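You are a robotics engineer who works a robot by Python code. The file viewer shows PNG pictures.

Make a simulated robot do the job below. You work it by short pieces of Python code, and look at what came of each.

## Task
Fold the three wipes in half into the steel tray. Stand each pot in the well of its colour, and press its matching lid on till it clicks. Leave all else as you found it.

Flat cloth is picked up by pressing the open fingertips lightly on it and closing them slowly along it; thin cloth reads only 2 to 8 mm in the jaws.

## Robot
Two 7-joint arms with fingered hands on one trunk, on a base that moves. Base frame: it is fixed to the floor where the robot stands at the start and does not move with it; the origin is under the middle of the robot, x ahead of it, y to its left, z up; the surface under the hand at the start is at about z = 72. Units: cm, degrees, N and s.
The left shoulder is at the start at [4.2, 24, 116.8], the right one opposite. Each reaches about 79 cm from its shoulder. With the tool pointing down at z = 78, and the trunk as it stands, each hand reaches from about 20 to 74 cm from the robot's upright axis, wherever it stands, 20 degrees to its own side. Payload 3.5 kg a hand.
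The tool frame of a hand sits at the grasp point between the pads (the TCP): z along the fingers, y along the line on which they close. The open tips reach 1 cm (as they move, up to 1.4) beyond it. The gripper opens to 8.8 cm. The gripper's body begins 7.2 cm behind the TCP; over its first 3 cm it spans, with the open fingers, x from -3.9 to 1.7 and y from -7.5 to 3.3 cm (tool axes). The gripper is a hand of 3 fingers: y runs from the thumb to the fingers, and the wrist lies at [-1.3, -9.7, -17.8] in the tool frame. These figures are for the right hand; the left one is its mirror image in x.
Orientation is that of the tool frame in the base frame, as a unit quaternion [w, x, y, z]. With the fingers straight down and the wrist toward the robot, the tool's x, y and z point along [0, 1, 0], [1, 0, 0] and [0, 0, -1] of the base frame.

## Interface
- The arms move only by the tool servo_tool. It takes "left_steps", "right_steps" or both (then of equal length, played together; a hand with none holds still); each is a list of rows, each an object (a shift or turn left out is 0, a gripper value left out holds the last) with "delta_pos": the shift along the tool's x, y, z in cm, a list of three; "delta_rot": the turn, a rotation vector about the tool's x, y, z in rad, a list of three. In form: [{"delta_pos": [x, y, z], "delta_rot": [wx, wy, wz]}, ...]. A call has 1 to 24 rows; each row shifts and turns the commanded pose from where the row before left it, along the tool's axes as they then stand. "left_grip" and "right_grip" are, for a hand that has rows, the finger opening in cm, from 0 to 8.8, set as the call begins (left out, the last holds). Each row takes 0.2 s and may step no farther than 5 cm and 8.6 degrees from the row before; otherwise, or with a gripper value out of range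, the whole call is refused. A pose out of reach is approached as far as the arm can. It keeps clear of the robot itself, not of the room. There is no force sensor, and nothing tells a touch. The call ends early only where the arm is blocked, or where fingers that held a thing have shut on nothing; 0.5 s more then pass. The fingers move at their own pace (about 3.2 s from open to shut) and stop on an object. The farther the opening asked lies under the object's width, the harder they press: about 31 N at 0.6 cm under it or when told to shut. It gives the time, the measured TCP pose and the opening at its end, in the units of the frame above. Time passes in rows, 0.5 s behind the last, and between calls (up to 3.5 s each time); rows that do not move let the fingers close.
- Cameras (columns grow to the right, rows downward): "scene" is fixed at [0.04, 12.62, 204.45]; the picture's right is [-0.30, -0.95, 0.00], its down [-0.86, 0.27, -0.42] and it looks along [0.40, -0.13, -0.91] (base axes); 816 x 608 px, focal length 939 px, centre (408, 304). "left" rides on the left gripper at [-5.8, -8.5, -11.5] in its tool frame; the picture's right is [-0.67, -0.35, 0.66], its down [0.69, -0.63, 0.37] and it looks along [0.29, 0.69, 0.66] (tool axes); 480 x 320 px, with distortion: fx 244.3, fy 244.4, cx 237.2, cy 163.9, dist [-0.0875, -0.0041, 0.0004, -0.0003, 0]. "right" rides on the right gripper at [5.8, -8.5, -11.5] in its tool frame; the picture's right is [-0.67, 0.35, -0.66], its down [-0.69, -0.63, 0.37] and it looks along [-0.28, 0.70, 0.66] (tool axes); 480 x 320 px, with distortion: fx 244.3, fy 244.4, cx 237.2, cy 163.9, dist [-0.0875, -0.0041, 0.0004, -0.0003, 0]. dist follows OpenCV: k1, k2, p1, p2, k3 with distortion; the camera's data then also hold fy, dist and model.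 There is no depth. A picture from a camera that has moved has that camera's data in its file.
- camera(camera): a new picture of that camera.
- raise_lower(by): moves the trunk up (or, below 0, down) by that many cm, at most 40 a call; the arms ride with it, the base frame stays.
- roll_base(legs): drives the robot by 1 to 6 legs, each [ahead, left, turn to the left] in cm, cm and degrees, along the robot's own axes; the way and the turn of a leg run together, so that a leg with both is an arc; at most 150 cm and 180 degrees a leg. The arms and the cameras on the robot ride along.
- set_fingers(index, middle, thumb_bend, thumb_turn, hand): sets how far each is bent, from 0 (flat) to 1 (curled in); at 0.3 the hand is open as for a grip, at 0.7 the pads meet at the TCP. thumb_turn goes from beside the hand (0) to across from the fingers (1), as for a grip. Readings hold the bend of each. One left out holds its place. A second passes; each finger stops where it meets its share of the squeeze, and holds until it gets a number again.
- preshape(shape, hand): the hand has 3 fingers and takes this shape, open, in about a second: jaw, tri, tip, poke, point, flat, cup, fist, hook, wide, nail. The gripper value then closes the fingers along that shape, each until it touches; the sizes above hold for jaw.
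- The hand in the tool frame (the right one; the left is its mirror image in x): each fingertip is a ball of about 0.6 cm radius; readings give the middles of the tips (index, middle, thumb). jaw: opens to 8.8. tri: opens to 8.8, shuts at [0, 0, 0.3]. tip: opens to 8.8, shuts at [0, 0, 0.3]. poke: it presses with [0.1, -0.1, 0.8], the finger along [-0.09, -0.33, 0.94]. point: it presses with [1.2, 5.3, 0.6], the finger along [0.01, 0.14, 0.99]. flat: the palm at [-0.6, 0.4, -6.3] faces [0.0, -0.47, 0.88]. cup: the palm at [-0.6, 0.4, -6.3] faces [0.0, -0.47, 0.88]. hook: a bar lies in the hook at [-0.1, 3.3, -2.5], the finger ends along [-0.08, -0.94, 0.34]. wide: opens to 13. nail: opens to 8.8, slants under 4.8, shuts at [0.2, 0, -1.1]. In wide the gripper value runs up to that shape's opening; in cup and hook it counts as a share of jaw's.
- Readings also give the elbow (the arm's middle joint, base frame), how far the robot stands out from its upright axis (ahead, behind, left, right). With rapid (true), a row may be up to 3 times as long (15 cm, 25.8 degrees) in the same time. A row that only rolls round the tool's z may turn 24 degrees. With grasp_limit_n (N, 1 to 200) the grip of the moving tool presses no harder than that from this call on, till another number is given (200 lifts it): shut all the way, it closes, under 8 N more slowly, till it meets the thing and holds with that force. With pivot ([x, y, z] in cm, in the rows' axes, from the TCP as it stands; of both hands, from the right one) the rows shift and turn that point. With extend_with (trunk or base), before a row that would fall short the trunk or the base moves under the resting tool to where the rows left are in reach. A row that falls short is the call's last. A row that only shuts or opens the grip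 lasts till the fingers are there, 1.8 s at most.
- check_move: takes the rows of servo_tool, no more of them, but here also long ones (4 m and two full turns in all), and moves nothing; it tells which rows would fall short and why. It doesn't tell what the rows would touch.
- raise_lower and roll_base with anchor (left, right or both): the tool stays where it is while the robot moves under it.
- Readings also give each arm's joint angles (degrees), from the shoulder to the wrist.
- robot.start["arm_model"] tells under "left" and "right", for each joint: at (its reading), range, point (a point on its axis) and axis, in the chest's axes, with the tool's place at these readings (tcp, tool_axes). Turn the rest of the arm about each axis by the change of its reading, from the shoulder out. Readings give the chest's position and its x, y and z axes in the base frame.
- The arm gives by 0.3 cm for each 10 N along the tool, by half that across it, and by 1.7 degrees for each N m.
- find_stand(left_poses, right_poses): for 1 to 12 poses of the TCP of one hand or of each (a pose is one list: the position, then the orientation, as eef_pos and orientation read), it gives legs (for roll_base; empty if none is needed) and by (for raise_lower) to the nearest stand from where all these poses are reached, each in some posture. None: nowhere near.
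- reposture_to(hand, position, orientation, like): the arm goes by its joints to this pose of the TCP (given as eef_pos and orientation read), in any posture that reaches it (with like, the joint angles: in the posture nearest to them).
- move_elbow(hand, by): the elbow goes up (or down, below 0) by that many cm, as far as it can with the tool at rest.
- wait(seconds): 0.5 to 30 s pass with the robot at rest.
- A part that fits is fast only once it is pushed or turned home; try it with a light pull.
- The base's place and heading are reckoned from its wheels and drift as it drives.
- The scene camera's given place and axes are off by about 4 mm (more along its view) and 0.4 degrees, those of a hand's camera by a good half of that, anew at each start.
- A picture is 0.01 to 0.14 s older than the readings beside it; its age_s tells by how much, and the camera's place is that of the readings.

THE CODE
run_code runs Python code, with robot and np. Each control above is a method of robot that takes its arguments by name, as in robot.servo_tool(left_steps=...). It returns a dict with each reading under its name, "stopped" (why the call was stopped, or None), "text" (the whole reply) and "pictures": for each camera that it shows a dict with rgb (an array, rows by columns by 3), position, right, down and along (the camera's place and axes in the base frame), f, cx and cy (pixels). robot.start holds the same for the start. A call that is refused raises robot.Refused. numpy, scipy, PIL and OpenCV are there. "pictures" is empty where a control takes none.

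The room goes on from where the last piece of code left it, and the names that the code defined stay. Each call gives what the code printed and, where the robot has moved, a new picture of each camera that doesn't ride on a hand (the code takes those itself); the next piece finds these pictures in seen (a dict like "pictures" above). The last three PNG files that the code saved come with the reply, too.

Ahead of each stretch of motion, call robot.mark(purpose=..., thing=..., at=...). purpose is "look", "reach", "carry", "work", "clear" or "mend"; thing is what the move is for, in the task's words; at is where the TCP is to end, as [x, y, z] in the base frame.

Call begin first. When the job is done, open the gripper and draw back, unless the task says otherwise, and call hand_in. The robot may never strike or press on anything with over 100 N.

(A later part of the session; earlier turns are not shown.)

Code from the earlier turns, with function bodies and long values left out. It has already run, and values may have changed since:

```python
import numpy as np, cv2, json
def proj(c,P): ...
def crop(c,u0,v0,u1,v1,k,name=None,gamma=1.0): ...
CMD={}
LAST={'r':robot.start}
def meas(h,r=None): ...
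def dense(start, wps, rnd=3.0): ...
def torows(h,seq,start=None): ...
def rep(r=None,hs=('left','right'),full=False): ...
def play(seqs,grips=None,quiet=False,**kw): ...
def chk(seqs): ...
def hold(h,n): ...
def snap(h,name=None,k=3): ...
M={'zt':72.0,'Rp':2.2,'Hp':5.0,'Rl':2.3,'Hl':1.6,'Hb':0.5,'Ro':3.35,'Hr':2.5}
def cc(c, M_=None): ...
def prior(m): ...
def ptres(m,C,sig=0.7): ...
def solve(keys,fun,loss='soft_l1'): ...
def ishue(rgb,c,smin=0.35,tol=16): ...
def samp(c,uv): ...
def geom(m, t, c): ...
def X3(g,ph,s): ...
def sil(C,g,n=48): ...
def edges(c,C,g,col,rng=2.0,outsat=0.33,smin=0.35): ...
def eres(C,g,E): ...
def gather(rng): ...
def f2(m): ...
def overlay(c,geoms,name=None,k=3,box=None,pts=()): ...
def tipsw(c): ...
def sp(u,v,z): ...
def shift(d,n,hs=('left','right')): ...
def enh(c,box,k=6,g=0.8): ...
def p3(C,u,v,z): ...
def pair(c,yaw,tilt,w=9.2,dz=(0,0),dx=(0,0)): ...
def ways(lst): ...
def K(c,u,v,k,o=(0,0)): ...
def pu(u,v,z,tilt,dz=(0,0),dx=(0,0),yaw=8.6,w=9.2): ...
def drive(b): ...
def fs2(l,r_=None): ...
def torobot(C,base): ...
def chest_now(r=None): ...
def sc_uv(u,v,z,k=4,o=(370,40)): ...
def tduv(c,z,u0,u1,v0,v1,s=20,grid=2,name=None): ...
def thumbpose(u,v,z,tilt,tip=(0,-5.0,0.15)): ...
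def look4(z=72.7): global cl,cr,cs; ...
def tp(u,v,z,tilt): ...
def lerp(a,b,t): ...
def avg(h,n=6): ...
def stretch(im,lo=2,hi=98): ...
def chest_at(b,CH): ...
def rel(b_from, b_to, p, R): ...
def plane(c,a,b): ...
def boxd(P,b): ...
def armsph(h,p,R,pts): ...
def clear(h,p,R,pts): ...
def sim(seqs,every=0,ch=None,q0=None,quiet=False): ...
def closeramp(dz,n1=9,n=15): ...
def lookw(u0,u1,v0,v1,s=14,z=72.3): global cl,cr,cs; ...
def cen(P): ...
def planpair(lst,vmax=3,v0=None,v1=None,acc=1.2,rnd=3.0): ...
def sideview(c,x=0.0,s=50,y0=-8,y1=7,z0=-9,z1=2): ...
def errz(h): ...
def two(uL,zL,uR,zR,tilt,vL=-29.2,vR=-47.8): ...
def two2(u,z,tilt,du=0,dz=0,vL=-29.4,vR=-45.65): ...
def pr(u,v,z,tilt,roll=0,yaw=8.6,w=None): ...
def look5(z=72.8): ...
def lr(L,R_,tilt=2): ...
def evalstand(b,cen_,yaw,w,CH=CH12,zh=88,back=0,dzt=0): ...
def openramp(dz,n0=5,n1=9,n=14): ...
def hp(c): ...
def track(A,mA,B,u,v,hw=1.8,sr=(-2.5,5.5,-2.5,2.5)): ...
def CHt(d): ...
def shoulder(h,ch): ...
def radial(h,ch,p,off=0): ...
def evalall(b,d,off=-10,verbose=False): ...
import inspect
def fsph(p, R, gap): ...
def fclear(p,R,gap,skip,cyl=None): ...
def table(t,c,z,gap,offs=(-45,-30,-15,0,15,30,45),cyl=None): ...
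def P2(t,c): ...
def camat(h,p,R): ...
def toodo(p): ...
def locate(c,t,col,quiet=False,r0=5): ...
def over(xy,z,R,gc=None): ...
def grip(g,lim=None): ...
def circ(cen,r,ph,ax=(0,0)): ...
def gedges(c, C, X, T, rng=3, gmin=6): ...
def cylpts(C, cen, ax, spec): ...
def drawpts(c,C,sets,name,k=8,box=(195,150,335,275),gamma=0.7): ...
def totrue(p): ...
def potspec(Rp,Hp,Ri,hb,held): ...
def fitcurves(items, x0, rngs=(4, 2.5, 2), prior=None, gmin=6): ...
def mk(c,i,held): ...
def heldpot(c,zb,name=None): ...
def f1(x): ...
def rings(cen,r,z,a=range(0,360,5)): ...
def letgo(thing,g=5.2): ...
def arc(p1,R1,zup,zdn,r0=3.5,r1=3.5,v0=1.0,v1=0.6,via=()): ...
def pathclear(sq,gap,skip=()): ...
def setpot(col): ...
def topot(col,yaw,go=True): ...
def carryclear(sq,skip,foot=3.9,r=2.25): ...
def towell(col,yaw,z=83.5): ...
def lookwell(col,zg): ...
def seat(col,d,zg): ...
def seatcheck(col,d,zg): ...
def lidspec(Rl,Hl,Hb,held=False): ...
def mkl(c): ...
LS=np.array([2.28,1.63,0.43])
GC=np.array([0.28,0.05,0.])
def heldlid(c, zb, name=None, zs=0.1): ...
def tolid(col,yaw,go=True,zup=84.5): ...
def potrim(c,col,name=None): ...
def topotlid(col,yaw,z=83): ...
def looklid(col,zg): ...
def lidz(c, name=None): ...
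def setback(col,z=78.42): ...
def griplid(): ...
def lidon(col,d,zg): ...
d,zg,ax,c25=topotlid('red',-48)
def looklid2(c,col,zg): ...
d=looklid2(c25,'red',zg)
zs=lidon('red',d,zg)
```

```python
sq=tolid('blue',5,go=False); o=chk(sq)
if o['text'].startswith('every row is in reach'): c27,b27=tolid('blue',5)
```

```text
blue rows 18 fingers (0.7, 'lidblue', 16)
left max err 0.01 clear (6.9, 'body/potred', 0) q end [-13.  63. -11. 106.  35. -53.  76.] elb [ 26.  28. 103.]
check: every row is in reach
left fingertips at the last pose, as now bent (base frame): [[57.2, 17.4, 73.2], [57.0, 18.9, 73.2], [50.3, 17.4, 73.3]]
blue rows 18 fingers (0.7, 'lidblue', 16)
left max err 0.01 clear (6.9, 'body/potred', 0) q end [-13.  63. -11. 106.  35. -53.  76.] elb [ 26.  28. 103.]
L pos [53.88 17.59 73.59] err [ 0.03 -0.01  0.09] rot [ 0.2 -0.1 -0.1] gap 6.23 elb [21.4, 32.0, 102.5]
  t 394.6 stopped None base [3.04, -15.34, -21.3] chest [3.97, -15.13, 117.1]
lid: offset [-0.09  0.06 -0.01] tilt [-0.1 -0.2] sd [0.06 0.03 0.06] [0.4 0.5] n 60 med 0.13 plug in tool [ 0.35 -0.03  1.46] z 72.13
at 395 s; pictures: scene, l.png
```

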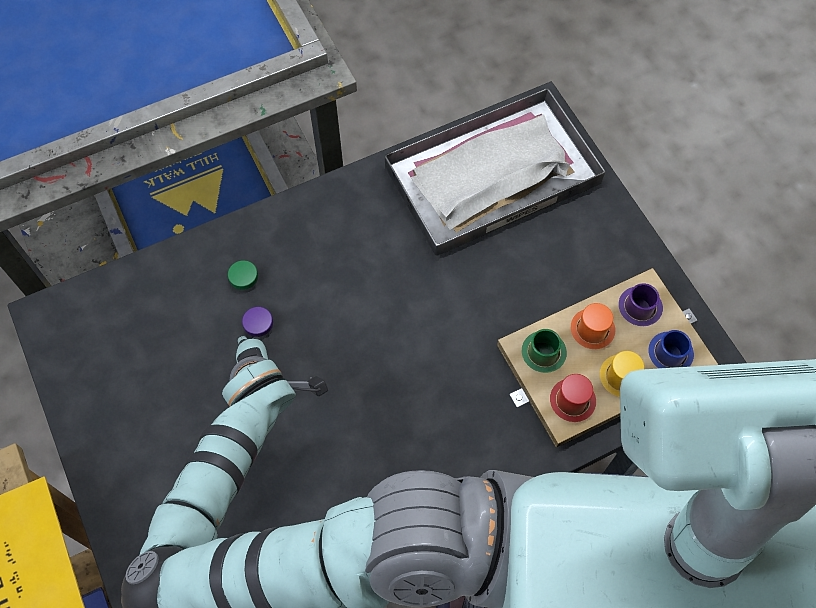

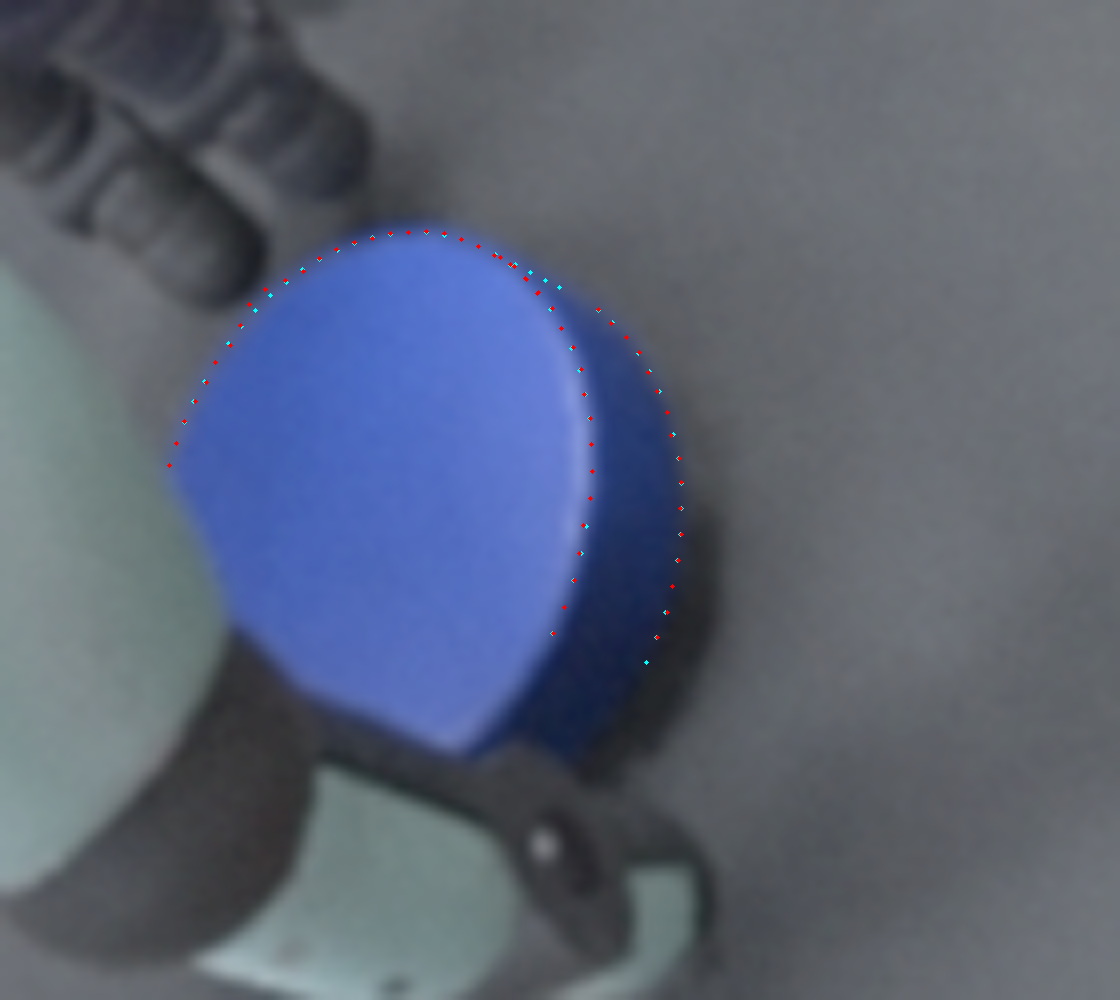

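```python
c28=griplid()
d,zg,ax,c29=topotlid('blue',-56)
```

```text
gap 3.49 [[-0.46, 2.35, 0.27], [0.99, 2.55, 0.31], [0.06, -2.65, 0.22]]
lid: offset [-0.02  0.17  0.03] tilt [ 0.7 -0.1] sd [0.07 0.03 0.07] [0.5 0.6] n 60 med 0.15 plug in tool [0.44 0.05 1.45] z 72.18
rows 21 lid (1.3, 'potblue', 20) fingers (1.8, 'potblue', 20)
left max err 0.01 clear (8.1, 'body/potyellow', 20) q end [ 48.   6. -59.  90.  40. -87.  68.] elb [ 35. -10.  95.]
L pos [ 38.25 -41.76  80.61] err [ 0.03 -0.13  0.21] rot [0.  0.  0.1] gap 3.44 elb [35.3, -4.4, 94.8]
  t 400.7 stopped None base [3.04, -15.34, -21.3] chest [3.95, -15.36, 117.23]
L pos [ 38.25 -41.76  80.61] err [ 0.03 -0.13  0.21] rot [0.  0.  0.1] gap 3.44 elb [35.3, -4.4, 94.8] q [47.5, 6.1, -58.6, 91.0, 39.9, -87.9, 67.7] tips [[-0.62, 2.32, 0.29], [1.05, 2.6, 0.42], [0.19, -2.55, 0.32]] bend [0.55, 0.52, 0.6, 1.0]
  t 400.7 stopped None base [3.04, -15.34, -21.3] chest [3.95, -15.36, 117.23]
lid: offset [ 0.49  0.12 -0.  ] tilt [ -3.7 -18.8] sd [0.04 0.02 0.02] [0.8 0.9] n 43 med 0.31 plug in tool [0.75 0.22 1.45] z 79.16
wellblue n 37 res -0.05+-0.36 moved [-0.02 -0.02] odo [ 38.46 -41.53]
pot against well [ 0.01 -0.05] sd [0.01 0.01] n 40 med 0.25
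correction [-0.52 -0.07]
at 401 s; pictures: scene, l2.png, l.png
```

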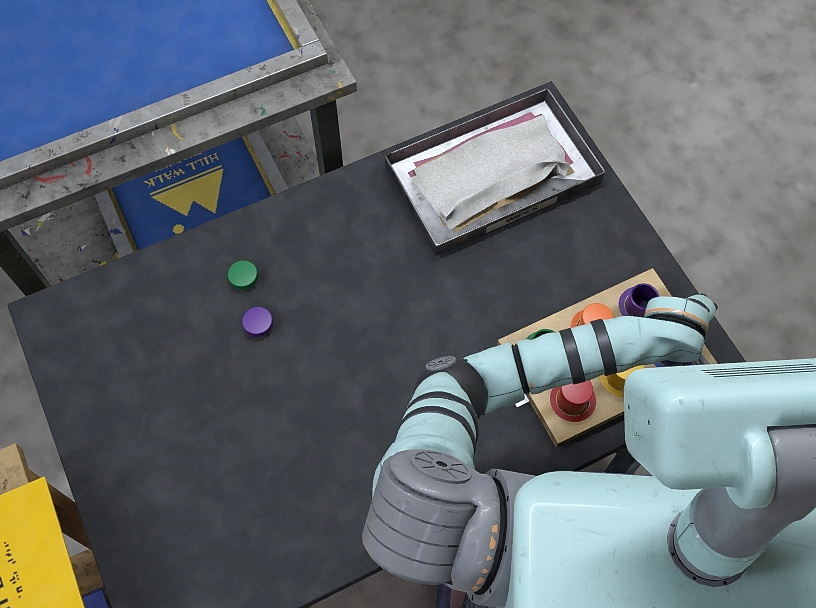

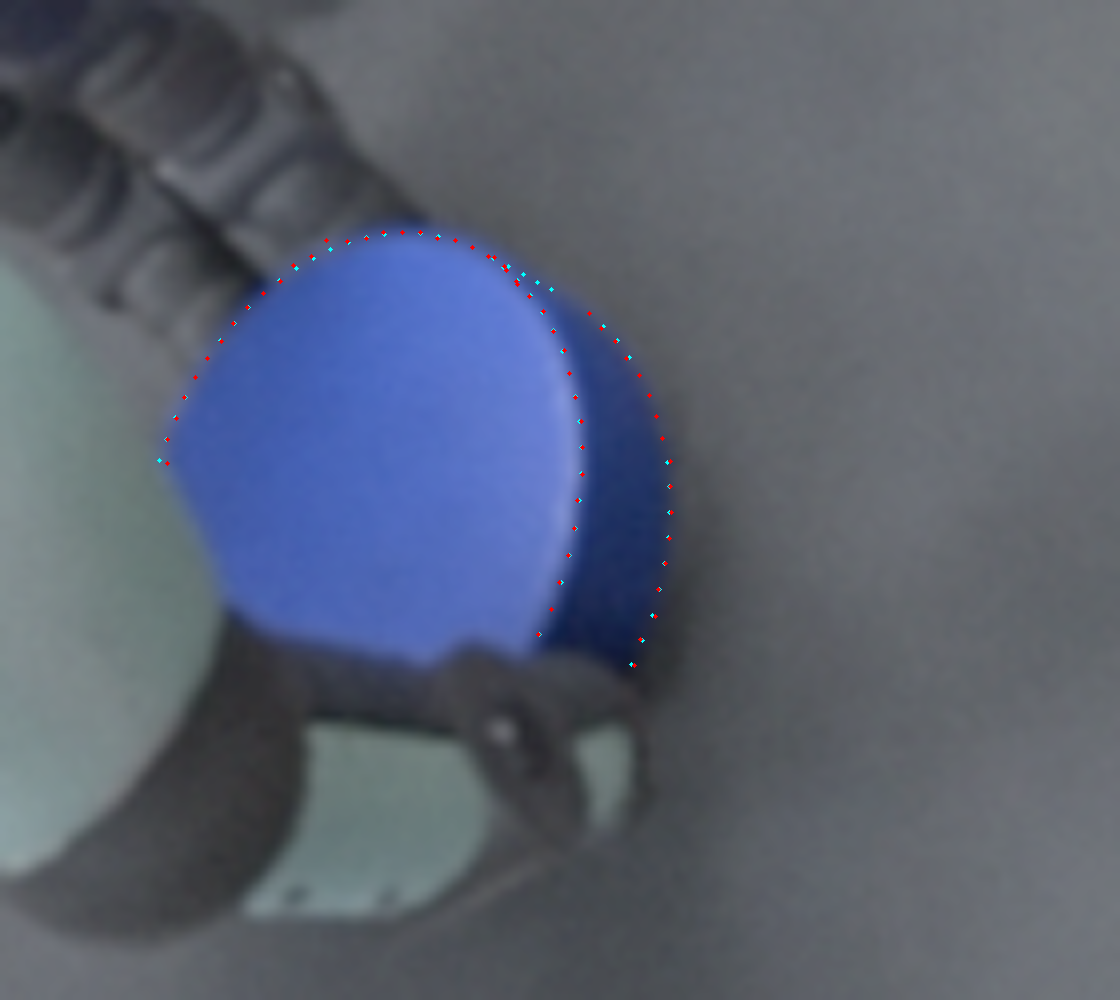

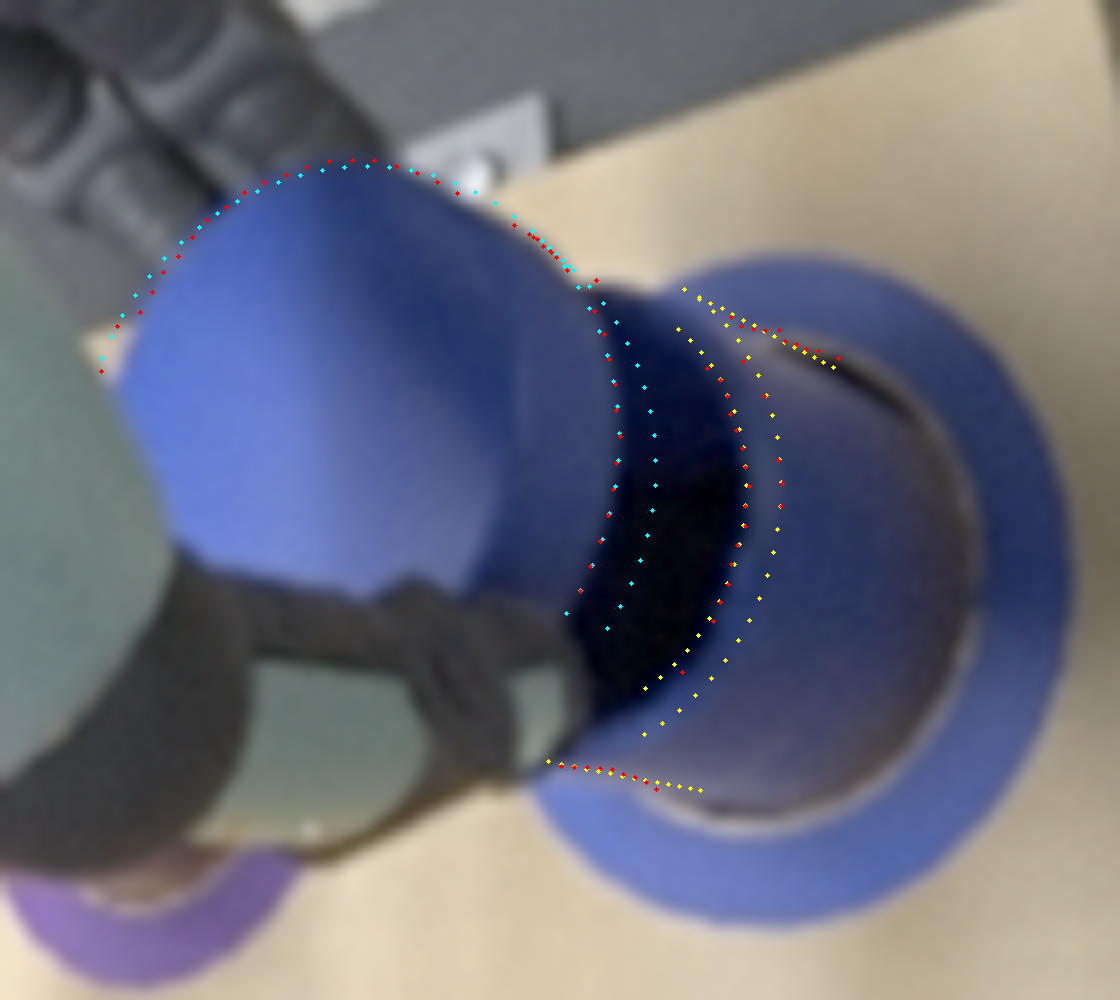

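```python
c30=avg('left',8); c30['st']='S'
def lidmulti(c,zb,name=None,zs=0.05):
    C=cc(c); pT,RT=c['tool']; mid=totrue(pT+RT@GC); out=[]
    f=lambda x: cylpts(C,np.array([mid[0]+x[0],mid[1]+x[1],zb+x[2]]),x[3:5],lidspec(*LS,True))
    for dx in (0,0.3):
        for ry in (-8,0,8):
            for rx in (-4,0,4):
                t=RT@np.radians([rx,ry,0]); o=RT@[dx,0,0]
                x,sd,r,Es=fitcurves([(c,f)],np.r_[o[:2],0,t[:2]],rngs=(2.5,2,1.5),gmin=3,prior=lambda x:np.array([x[2]/zs*0.4,x[3]/0.2*0.4,x[4]/0.2*0.4]))
                out.append((int((np.abs(r)<0.45).sum()),x,Es))
    out.sort(key=lambda o:-o[0])
    for n,x,Es in out[:18:2]:
        bot=np.array([mid[0]+x[0],mid[1]+x[1],zb+x[2]]); print(n,'plug in tool',(RT.T@(np.r_[toodo(bot),bot[2]]-pT)).round(2),'tilt in tool',np.degrees(RT.T@np.r_[x[3:],0]).round(1))
    n,x,Es=out[0]; bot=np.array([mid[0]+x[0],mid[1]+x[1],zb+x[2]])
    if name: drawpts(c,C,[(proj(C,f(x)[0]),(0,255,255)),(Es[0][:,1:3],(255,0,0))],name,k=10,box=(200,160,310,265))
    return bot,x[3:]
b,t=lidmulti(c30,c30['tool'][0][2]-1.45,'l.png')
crop(c30,200,160,310,265,10,'l2.png',0.7); crop(c28,200,160,310,265,10,'l3.png',0.7);
r=robot.camera(camera='left'); print(r.get('left_fingertips'),r.get('left_bend'),r.get('clock'))
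```

```text
50 plug in tool [ 0.46 -0.18  1.06] tilt in tool [ 2.6 -1.1  0. ]
50 plug in tool [ 0.42 -0.33  0.89] tilt in tool [ 3.4 -0.3  0. ]
49 plug in tool [ 0.44 -0.25  0.99] tilt in tool [ 2.8 -1.   0. ]
44 plug in tool [0.68 0.19 1.46] tilt in tool [-0.3  2.5  0. ]
40 plug in tool [0.65 0.17 1.44] tilt in tool [-0.4  1.2  0. ]
29 plug in tool [0.44 0.16 1.47] tilt in tool [-13.1   5.5   0. ]
26 plug in tool [0.79 0.22 1.46] tilt in tool [-13.2  14.5   0. ]
23 plug in tool [0.33 0.22 1.44] tilt in tool [-19.8   1.1   0. ]
13 plug in tool [0.39 0.19 1.44] tilt in tool [ 5.2 17.2  0. ]
None None None
at 401 s; pictures: l.png, l2.png, l3.png
```

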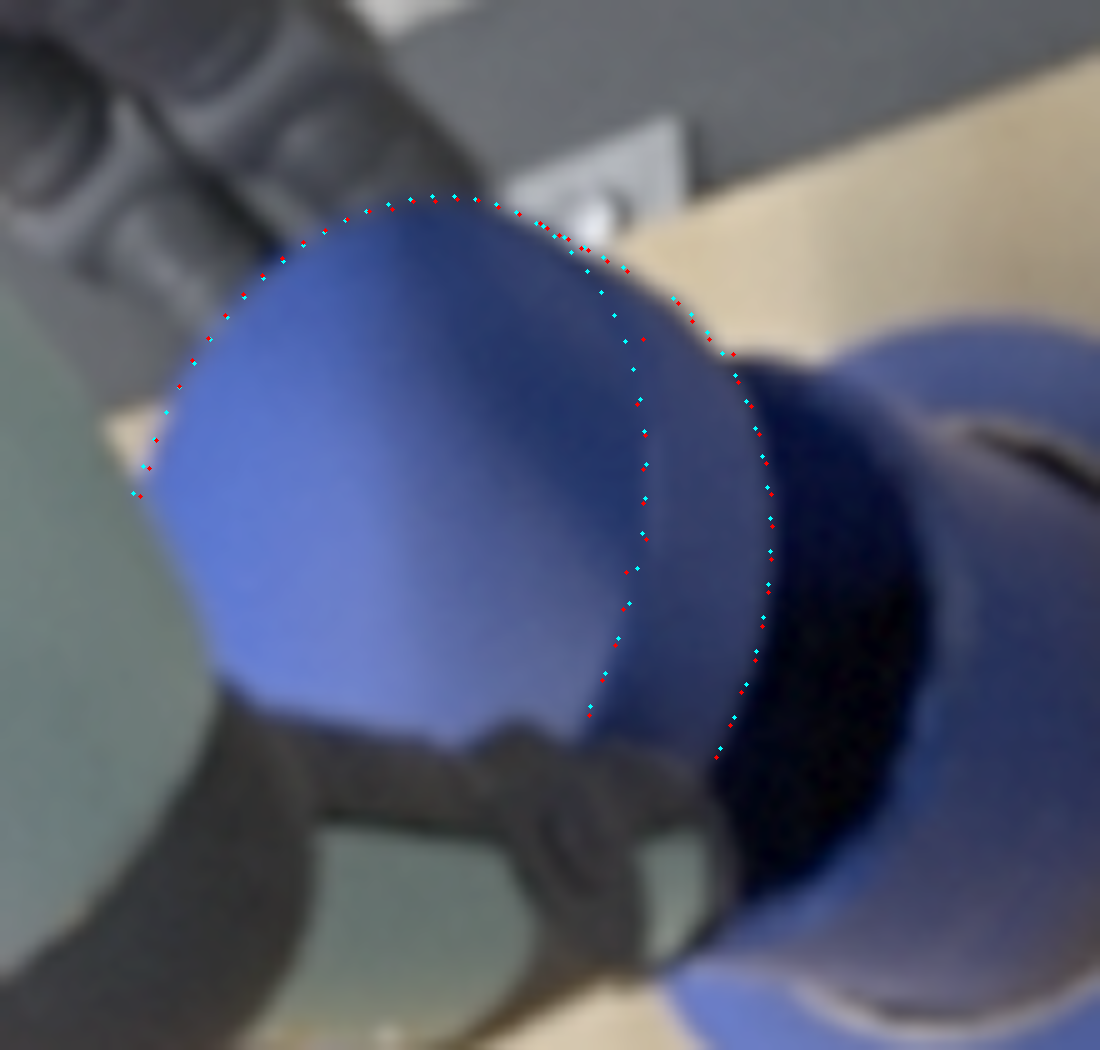

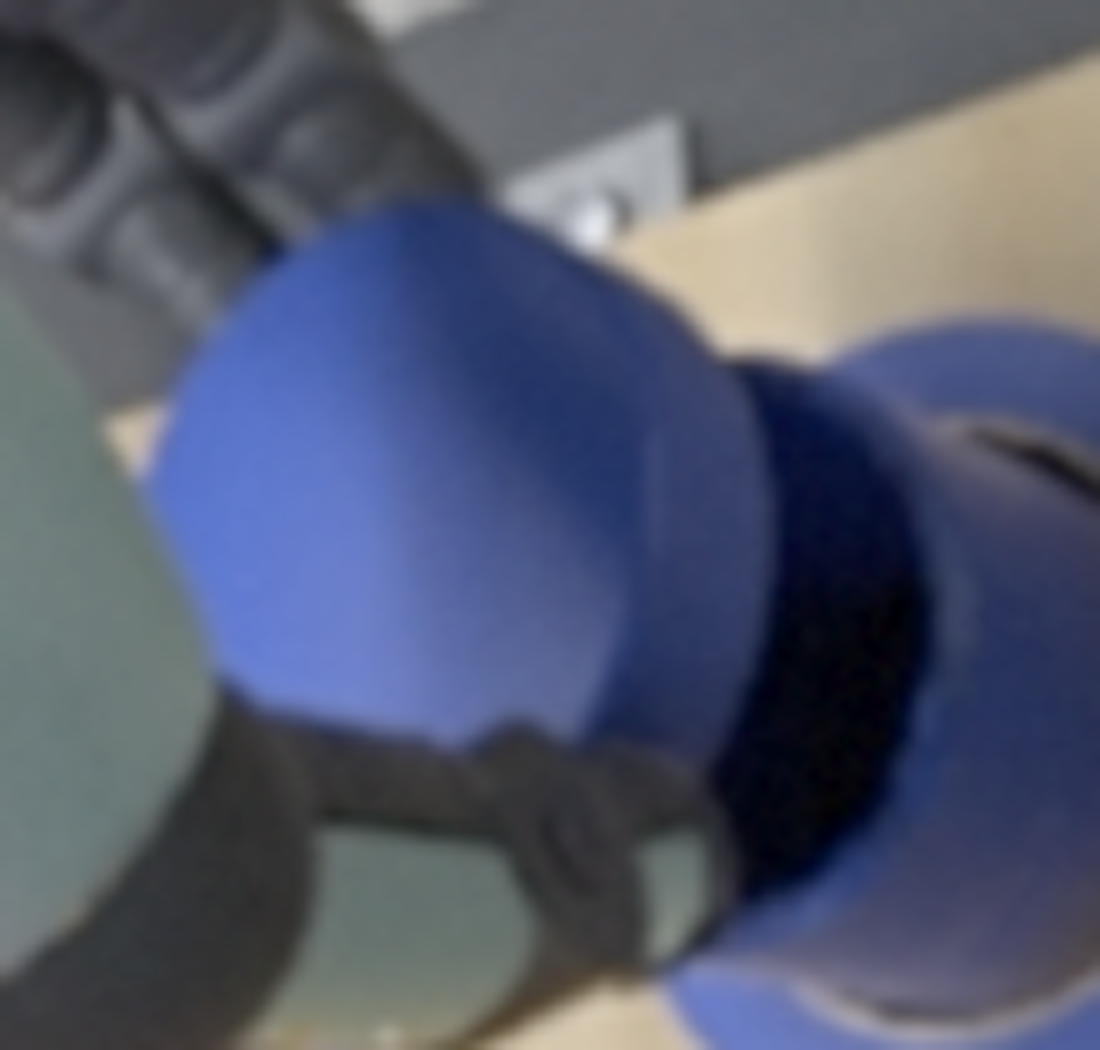

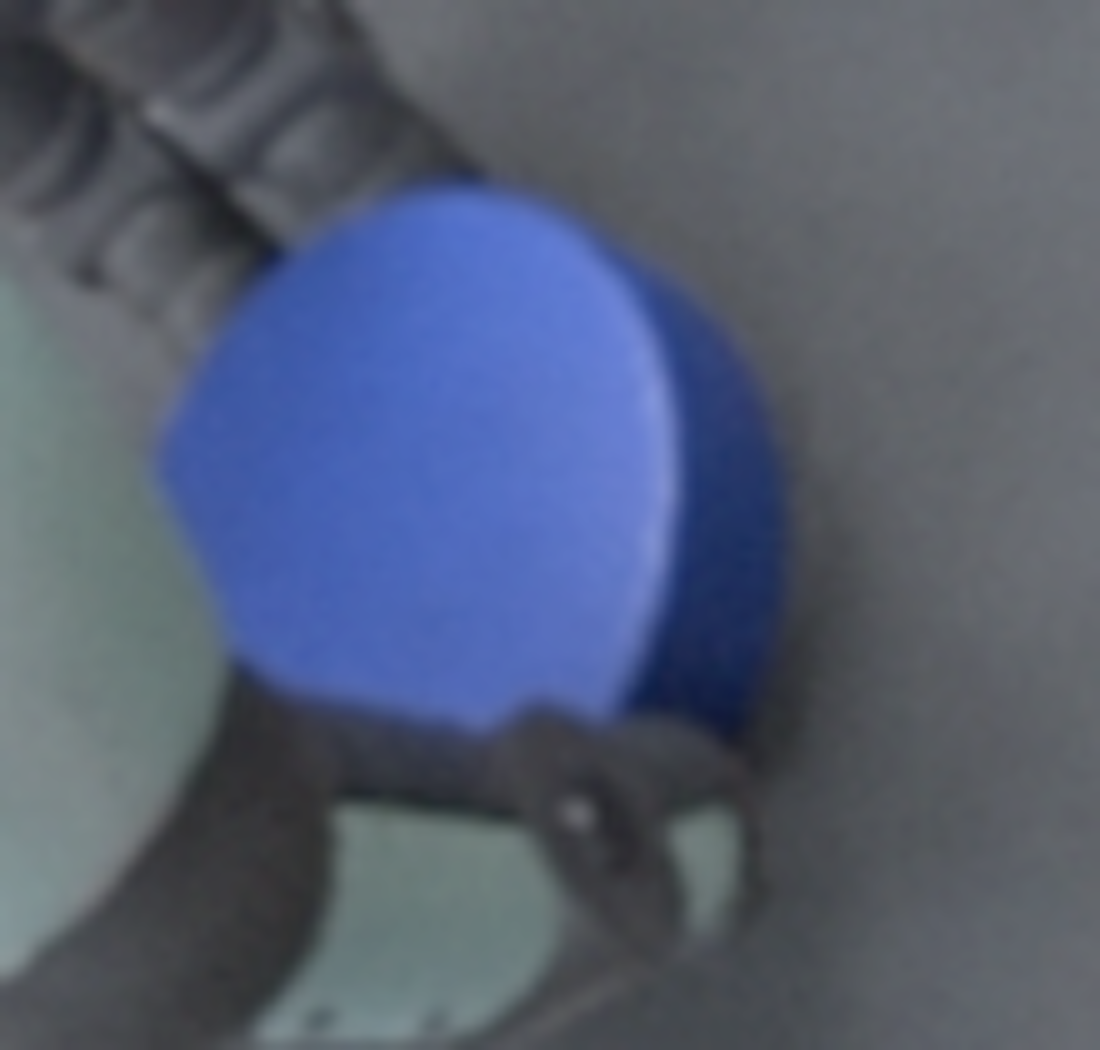

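```python
pT,RT=c30['tool']; q=potrim(c30,'blue'); bl=totrue(pT+RT@[0.63,0.14,1.43]); d=q-bl[:2]; print(d.round(2))
zs=lidon('blue',d,zg)
```

```text
pot against well [ 0.01 -0.05] sd [0.01 0.01] n 40 med 0.33
[-0.38 -0.06]
L pos [ 37.85 -41.97  79.01] err [-0.   -0.11  0.44] rot [-0.2 -0.2  0.1] gap 3.47 elb [34.8, -4.4, 94.4]
  t 402.0 stopped None base [3.04, -15.34, -21.3] chest [3.88, -15.29, 117.25]
touch: 0.34 over the seat
plug may stand on the rim
at 402 s; pictures: scene, l.png
```

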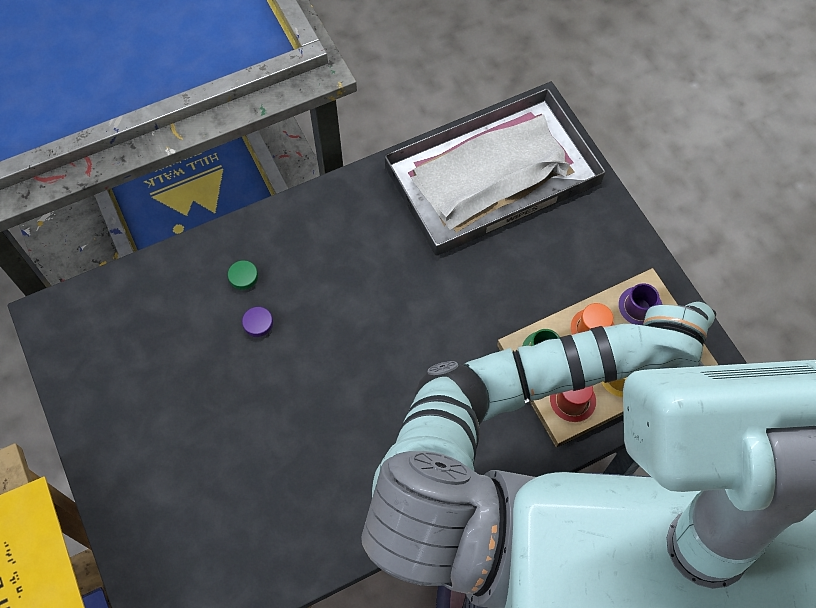

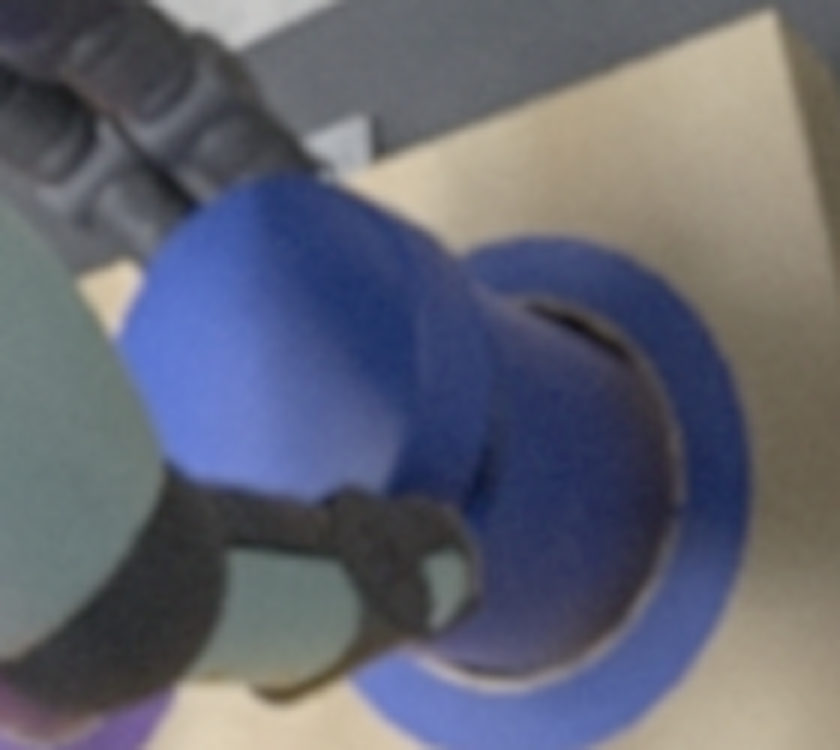

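```python
c31=avg('left',8); c31['st']='S'; rep(hs=('left',),full=True)
def lidfix(c,name=None,zt_=1.45,x0=(0.6,0.15)):
    # lid in the tool frame with its height fixed; edge bias free
    C=cc(c); pT,RT=c['tool']
    def f(x):
        t=RT@np.r_[x[2:4],0]; return cylpts(C,totrue(pT+RT@[x[0],x[1],zt_]),t[:2],lidspec(LS[0]+x[4],LS[1],LS[2],True))
    x,sd,r,Es=fitcurves([(c,f)],np.r_[x0,0,0,0],rngs=(2.5,2,1.5),gmin=3,prior=lambda x:np.array([x[2]/0.15*0.4,x[3]/0.15*0.4,x[4]/0.05*0.4]))
    print('lid in tool',x[:2].round(2),'tilt',np.degrees(x[2:4]).round(1),'dr',x[4].round(2),'n',len(r),np.median(np.abs(r)).round(2))
    c['lidpts']=[(proj(C,f(x)[0]),(0,255,255)),(Es[0][:,1:3],(255,0,0))]
    return totrue(pT+RT@[x[0],x[1],zt_])
for c in (c28,c30): lidfix(c)
bl=lidfix(c31); locate(c31,'well','blue',r0=3); q=potrim(c31,'blue','l.png'); print('lid',bl.round(2),'pot',q.round(2),'d',(q-bl[:2]).round(2),'well',P2('well','blue').round(2))
crop(c31,200,160,340,285,8,'l2.png',0.55);
```

```text
L pos [ 37.85 -41.97  79.01] err [-0.   -0.11  0.44] rot [-0.2 -0.2  0.1] gap 3.47 elb [34.8, -4.4, 94.4] q [46.7, 5.5, -60.1, 88.6, 37.3, -84.5, 67.2] tips [[-0.49, 2.35, 0.33], [0.89, 2.43, 0.29], [0.1, -2.61, 0.15]] bend [0.55, 0.53, 0.55, 1.0]
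  t 402.0 stopped None base [3.04, -15.34, -21.3] chest [3.88, -15.29, 117.25]
lid in tool [0.44 0.06] tilt [-0.3  0.7] dr -0.0 n 59 0.15
lid in tool [0.69 0.09] tilt [ 2.8 -1.5] dr 0.1 n 58 0.31
lid in tool [0.62 0.21] tilt [ 0.9 -2.2] dr 0.06 n 52 0.17
wellblue n 32 res 0.07+-0.15 moved [-0.03 -0.03] odo [ 38.44 -41.57]
pot against well [0.01 0.03] sd [0.01 0.01] n 39 med 0.55
lid [ 38.55 -41.68  77.56] pot [ 38.51 -41.41] d [-0.04  0.27] well [ 38.5  -41.45]
at 402 s; pictures: l.png, l2.png
```

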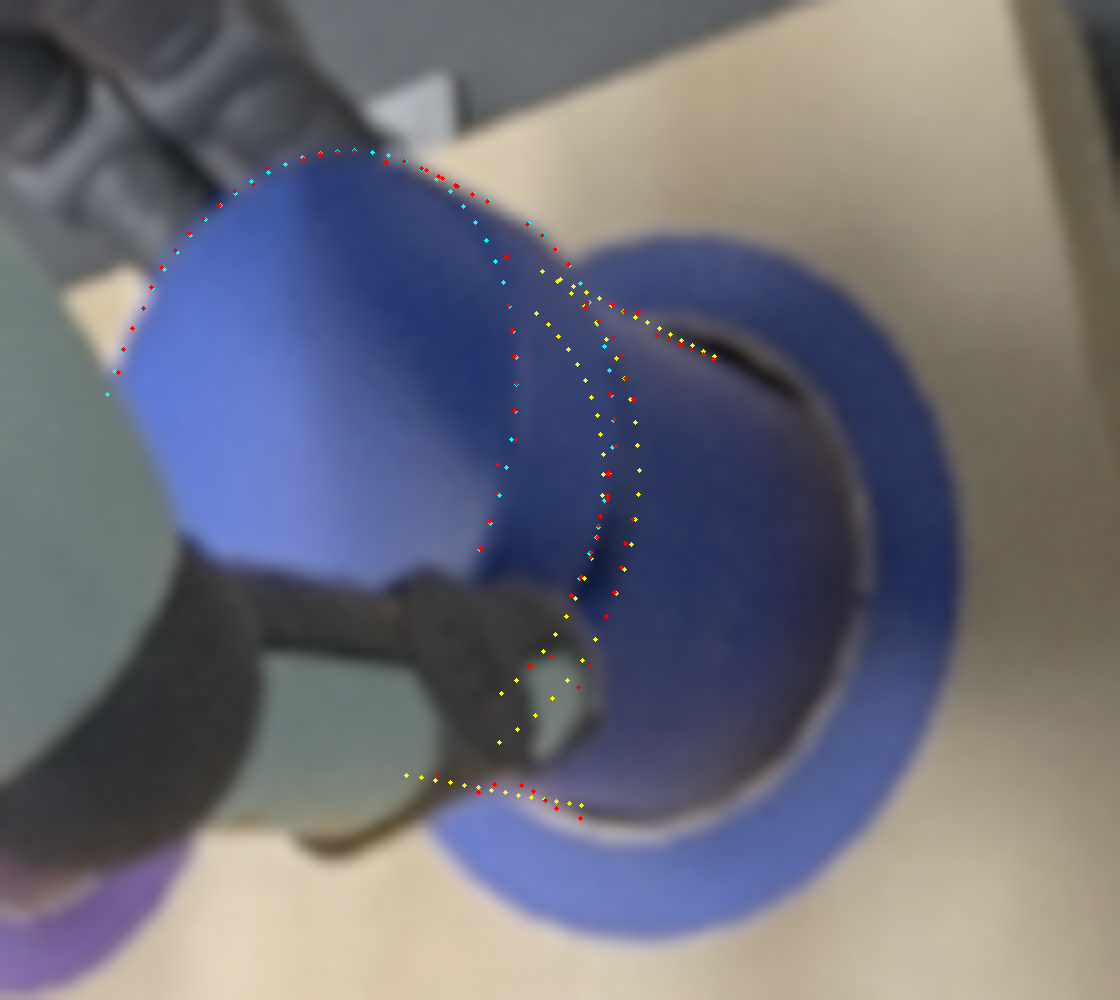

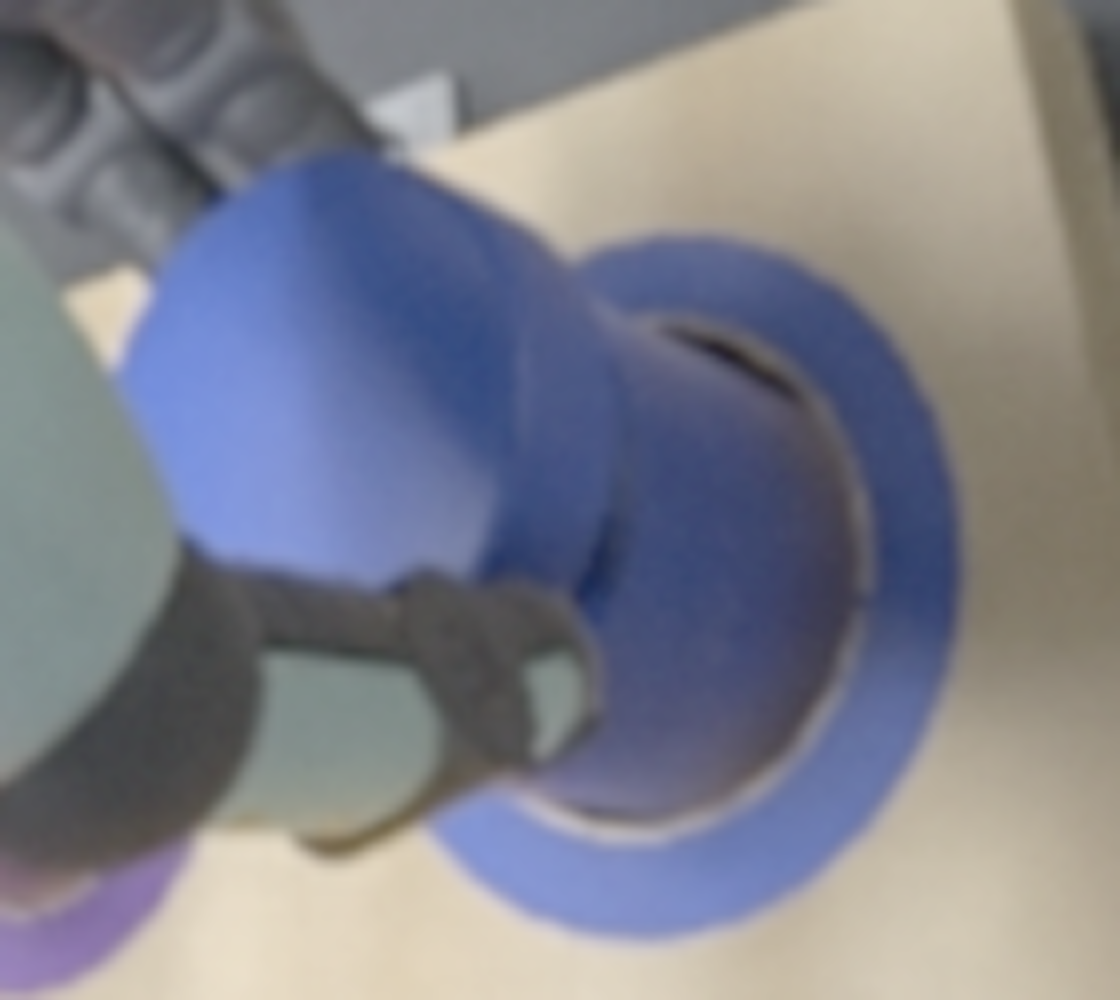

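```python
def presspull(col,xy,zs):
    R0=CMD['left'][1]
    robot.mark(purpose='work',thing=col+' lid',at=np.r_[xy,zs-0.2].round(1).tolist())
    play({'left':[(np.r_[xy,zs+t],R0) for t in(-0.35,-0.65,-0.9,-1.15,-1.35,-1.35)]})
    print('pressed: %.2f'%(meas('left')[0][2]-zs),LAST['r']['left_fingertips'])
    play({'left':[(np.r_[xy,zs+t],R0) for t in(-0.85,-0.25,0.25,0.6,0.85)]})
    c=avg('left',4); c['st']='S'; crop(c,195,150,335,275,8,'l2.png',0.6); return c
zs=78.55+(zg-73.5); R0=CMD['left'][1]; p0=CMD['left'][0]; xy=np.array([37.81,-41.66])
robot.mark(purpose='mend',thing='blue lid',at=np.r_[xy,zs].round(1).tolist())
play({'left':[(np.r_[p0[:2],79.05],R0),(np.r_[(p0[:2]+xy)/2,79.25],R0),(np.r_[xy,79.25],R0),(np.r_[xy,79.05],R0),(np.r_[xy,78.8],R0),(np.r_[xy,zs-0.1],R0)]})
c32=avg('left',4); c32['st']='S'; crop(c32,195,150,335,275,8,'l.png',0.6)
z=meas('left')[0][2]; print('touch: %.2f over the seat'%(z-zs)); bl=lidfix(c32); print((bl[:2]-P2('well','blue')).round(2))
if z-zs<0.22: c33=presspull('blue',xy,zs)
```

```text
L pos [ 37.84 -41.61  78.71] err [0.03 0.05 0.14] rot [0.  0.  0.1] gap 3.47 elb [35.2, -4.1, 94.5]
  t 404.3 stopped None base [3.04, -15.34, -21.3] chest [3.96, -15.36, 117.21]
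touch: 0.04 over the seat
lid in tool [0.57 0.21] tilt [ 0.8 -0.6] dr -0.01 n 45 0.17
[-0.01  0.1 ]
L pos [ 37.75 -41.71  78.33] err [-0.06 -0.05  1.01] rot [-0.3 -0.2  0.1] gap 3.47 elb [35.0, -4.2, 94.5]
  t 405.6 stopped None base [3.04, -15.34, -21.3] chest [3.76, -15.2, 117.23]
pressed: -0.34 [[-0.52, 2.27, 0.23], [0.97, 2.4, 0.25], [0.09, -2.41, 0.19]]
L pos [ 37.83 -41.59  79.7 ] err [0.02 0.07 0.18] rot [0.  0.  0.1] gap 3.47 elb [35.2, -4.1, 94.51]
  t 406.9 stopped None base [3.04, -15.34, -21.3] chest [3.97, -15.37, 117.21]
at 407 s; pictures: scene, l.png, l2.png
```

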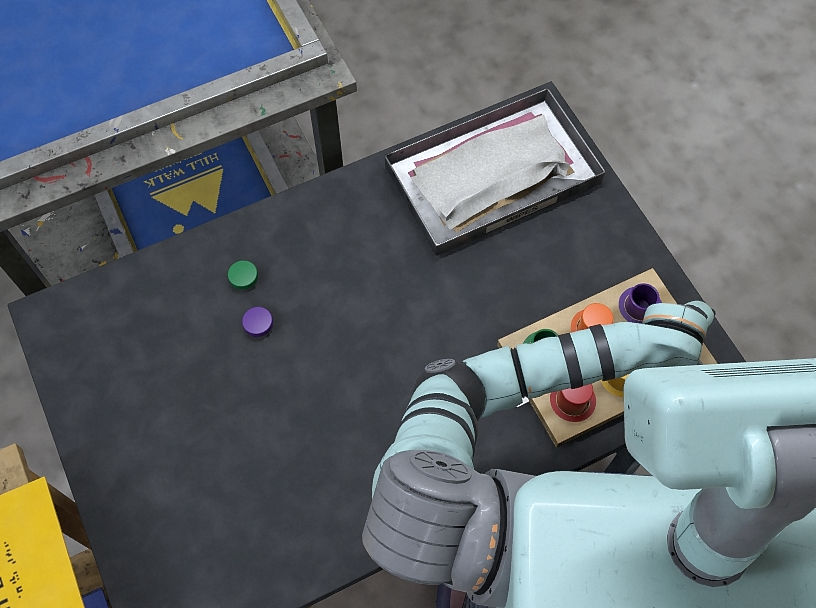

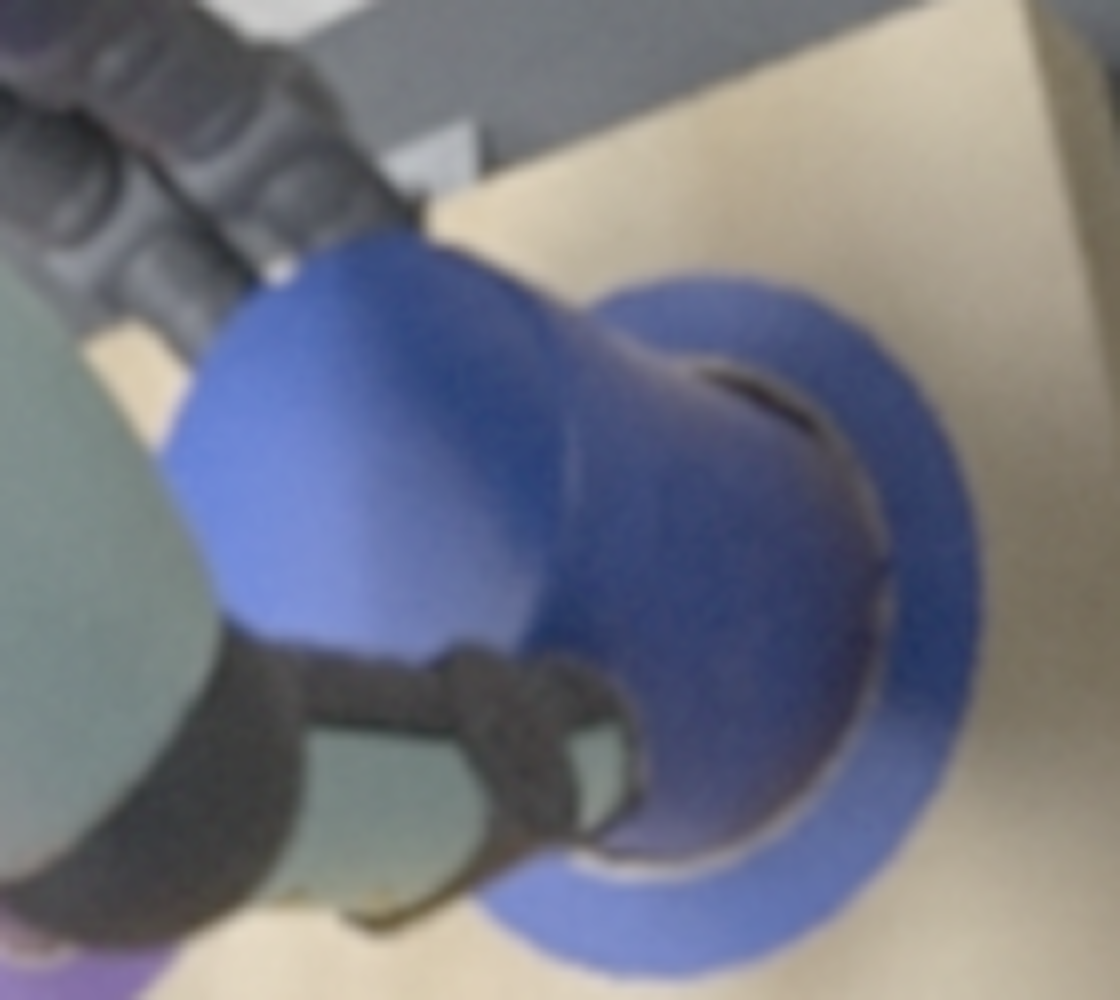

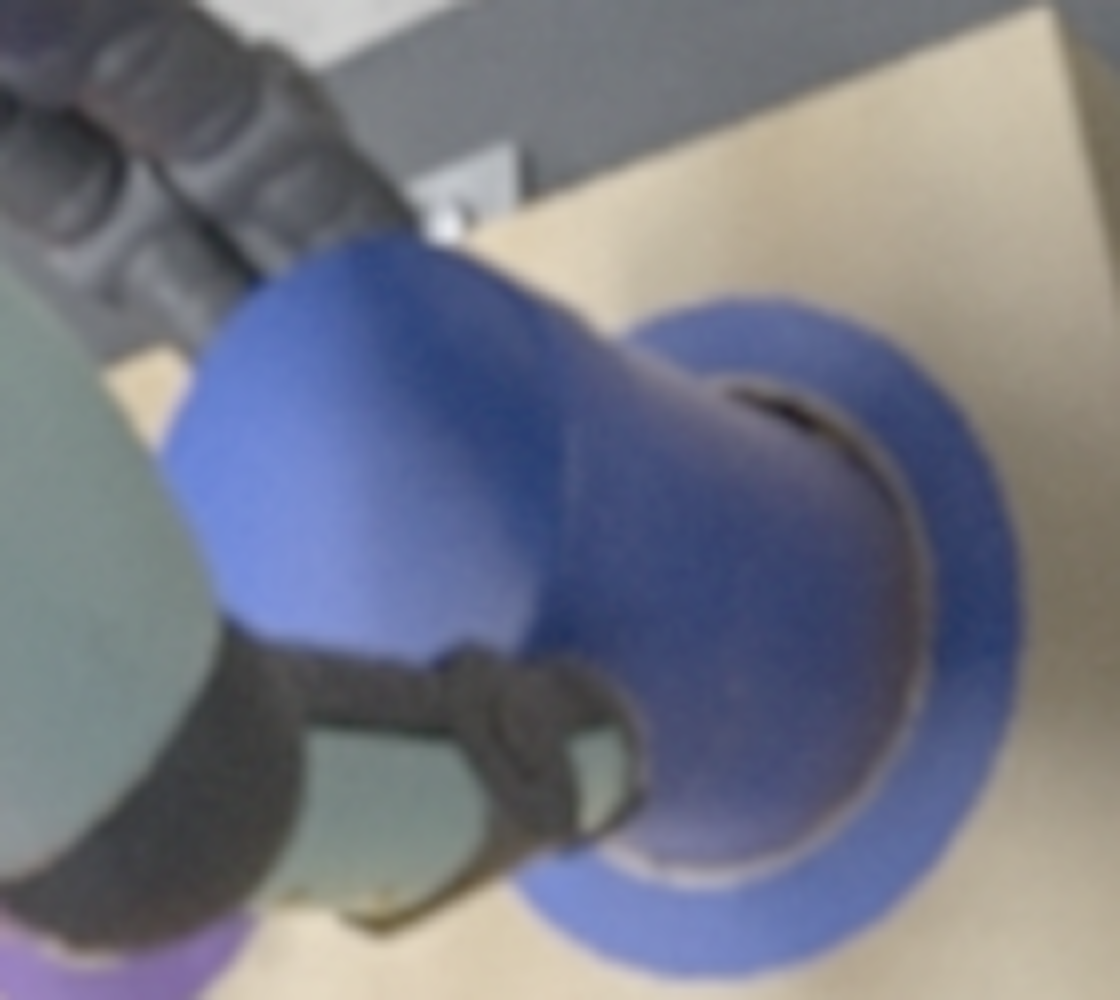

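```python
c34=setback('blue',zs-0.2)
GC=np.array([0.18,0.05,0.])
c35,b35=tolid('purple',0)
```

```text
L pos [ 37.85 -41.66  78.6 ] err [0.04 0.   0.13] rot [0.  0.  0.1] gap 3.47 elb [35.0, -4.1, 94.4]
  t 408.0 stopped None base [3.04, -15.34, -21.3] chest [3.97, -15.36, 117.21]
purple rows 22 fingers (0.6, 'lidblue', 0)
left max err 0.01 clear (6.9, 'body/potblue', 0) q end [  5.  61. -18.  88.  46. -49.  59.] elb [ 33.  24. 102.]
L pos [62.61 15.97 73.59] err [-0.12  0.03  0.09] rot [-0.1 -0.1  0. ] gap 6.08 elb [28.4, 28.9, 101.5]
  t 414.7 stopped None base [3.04, -15.34, -21.3] chest [3.98, -15.13, 117.23]
lid: offset [0.11 0.03 0.  ] tilt [-0.1 -0.2] sd [0.07 0.03 0.07] [0.5 0.5] n 59 med 0.15 plug in tool [0.21 0.16 1.45] z 72.14
at 415 s; pictures: scene, l2.png, l.png
```

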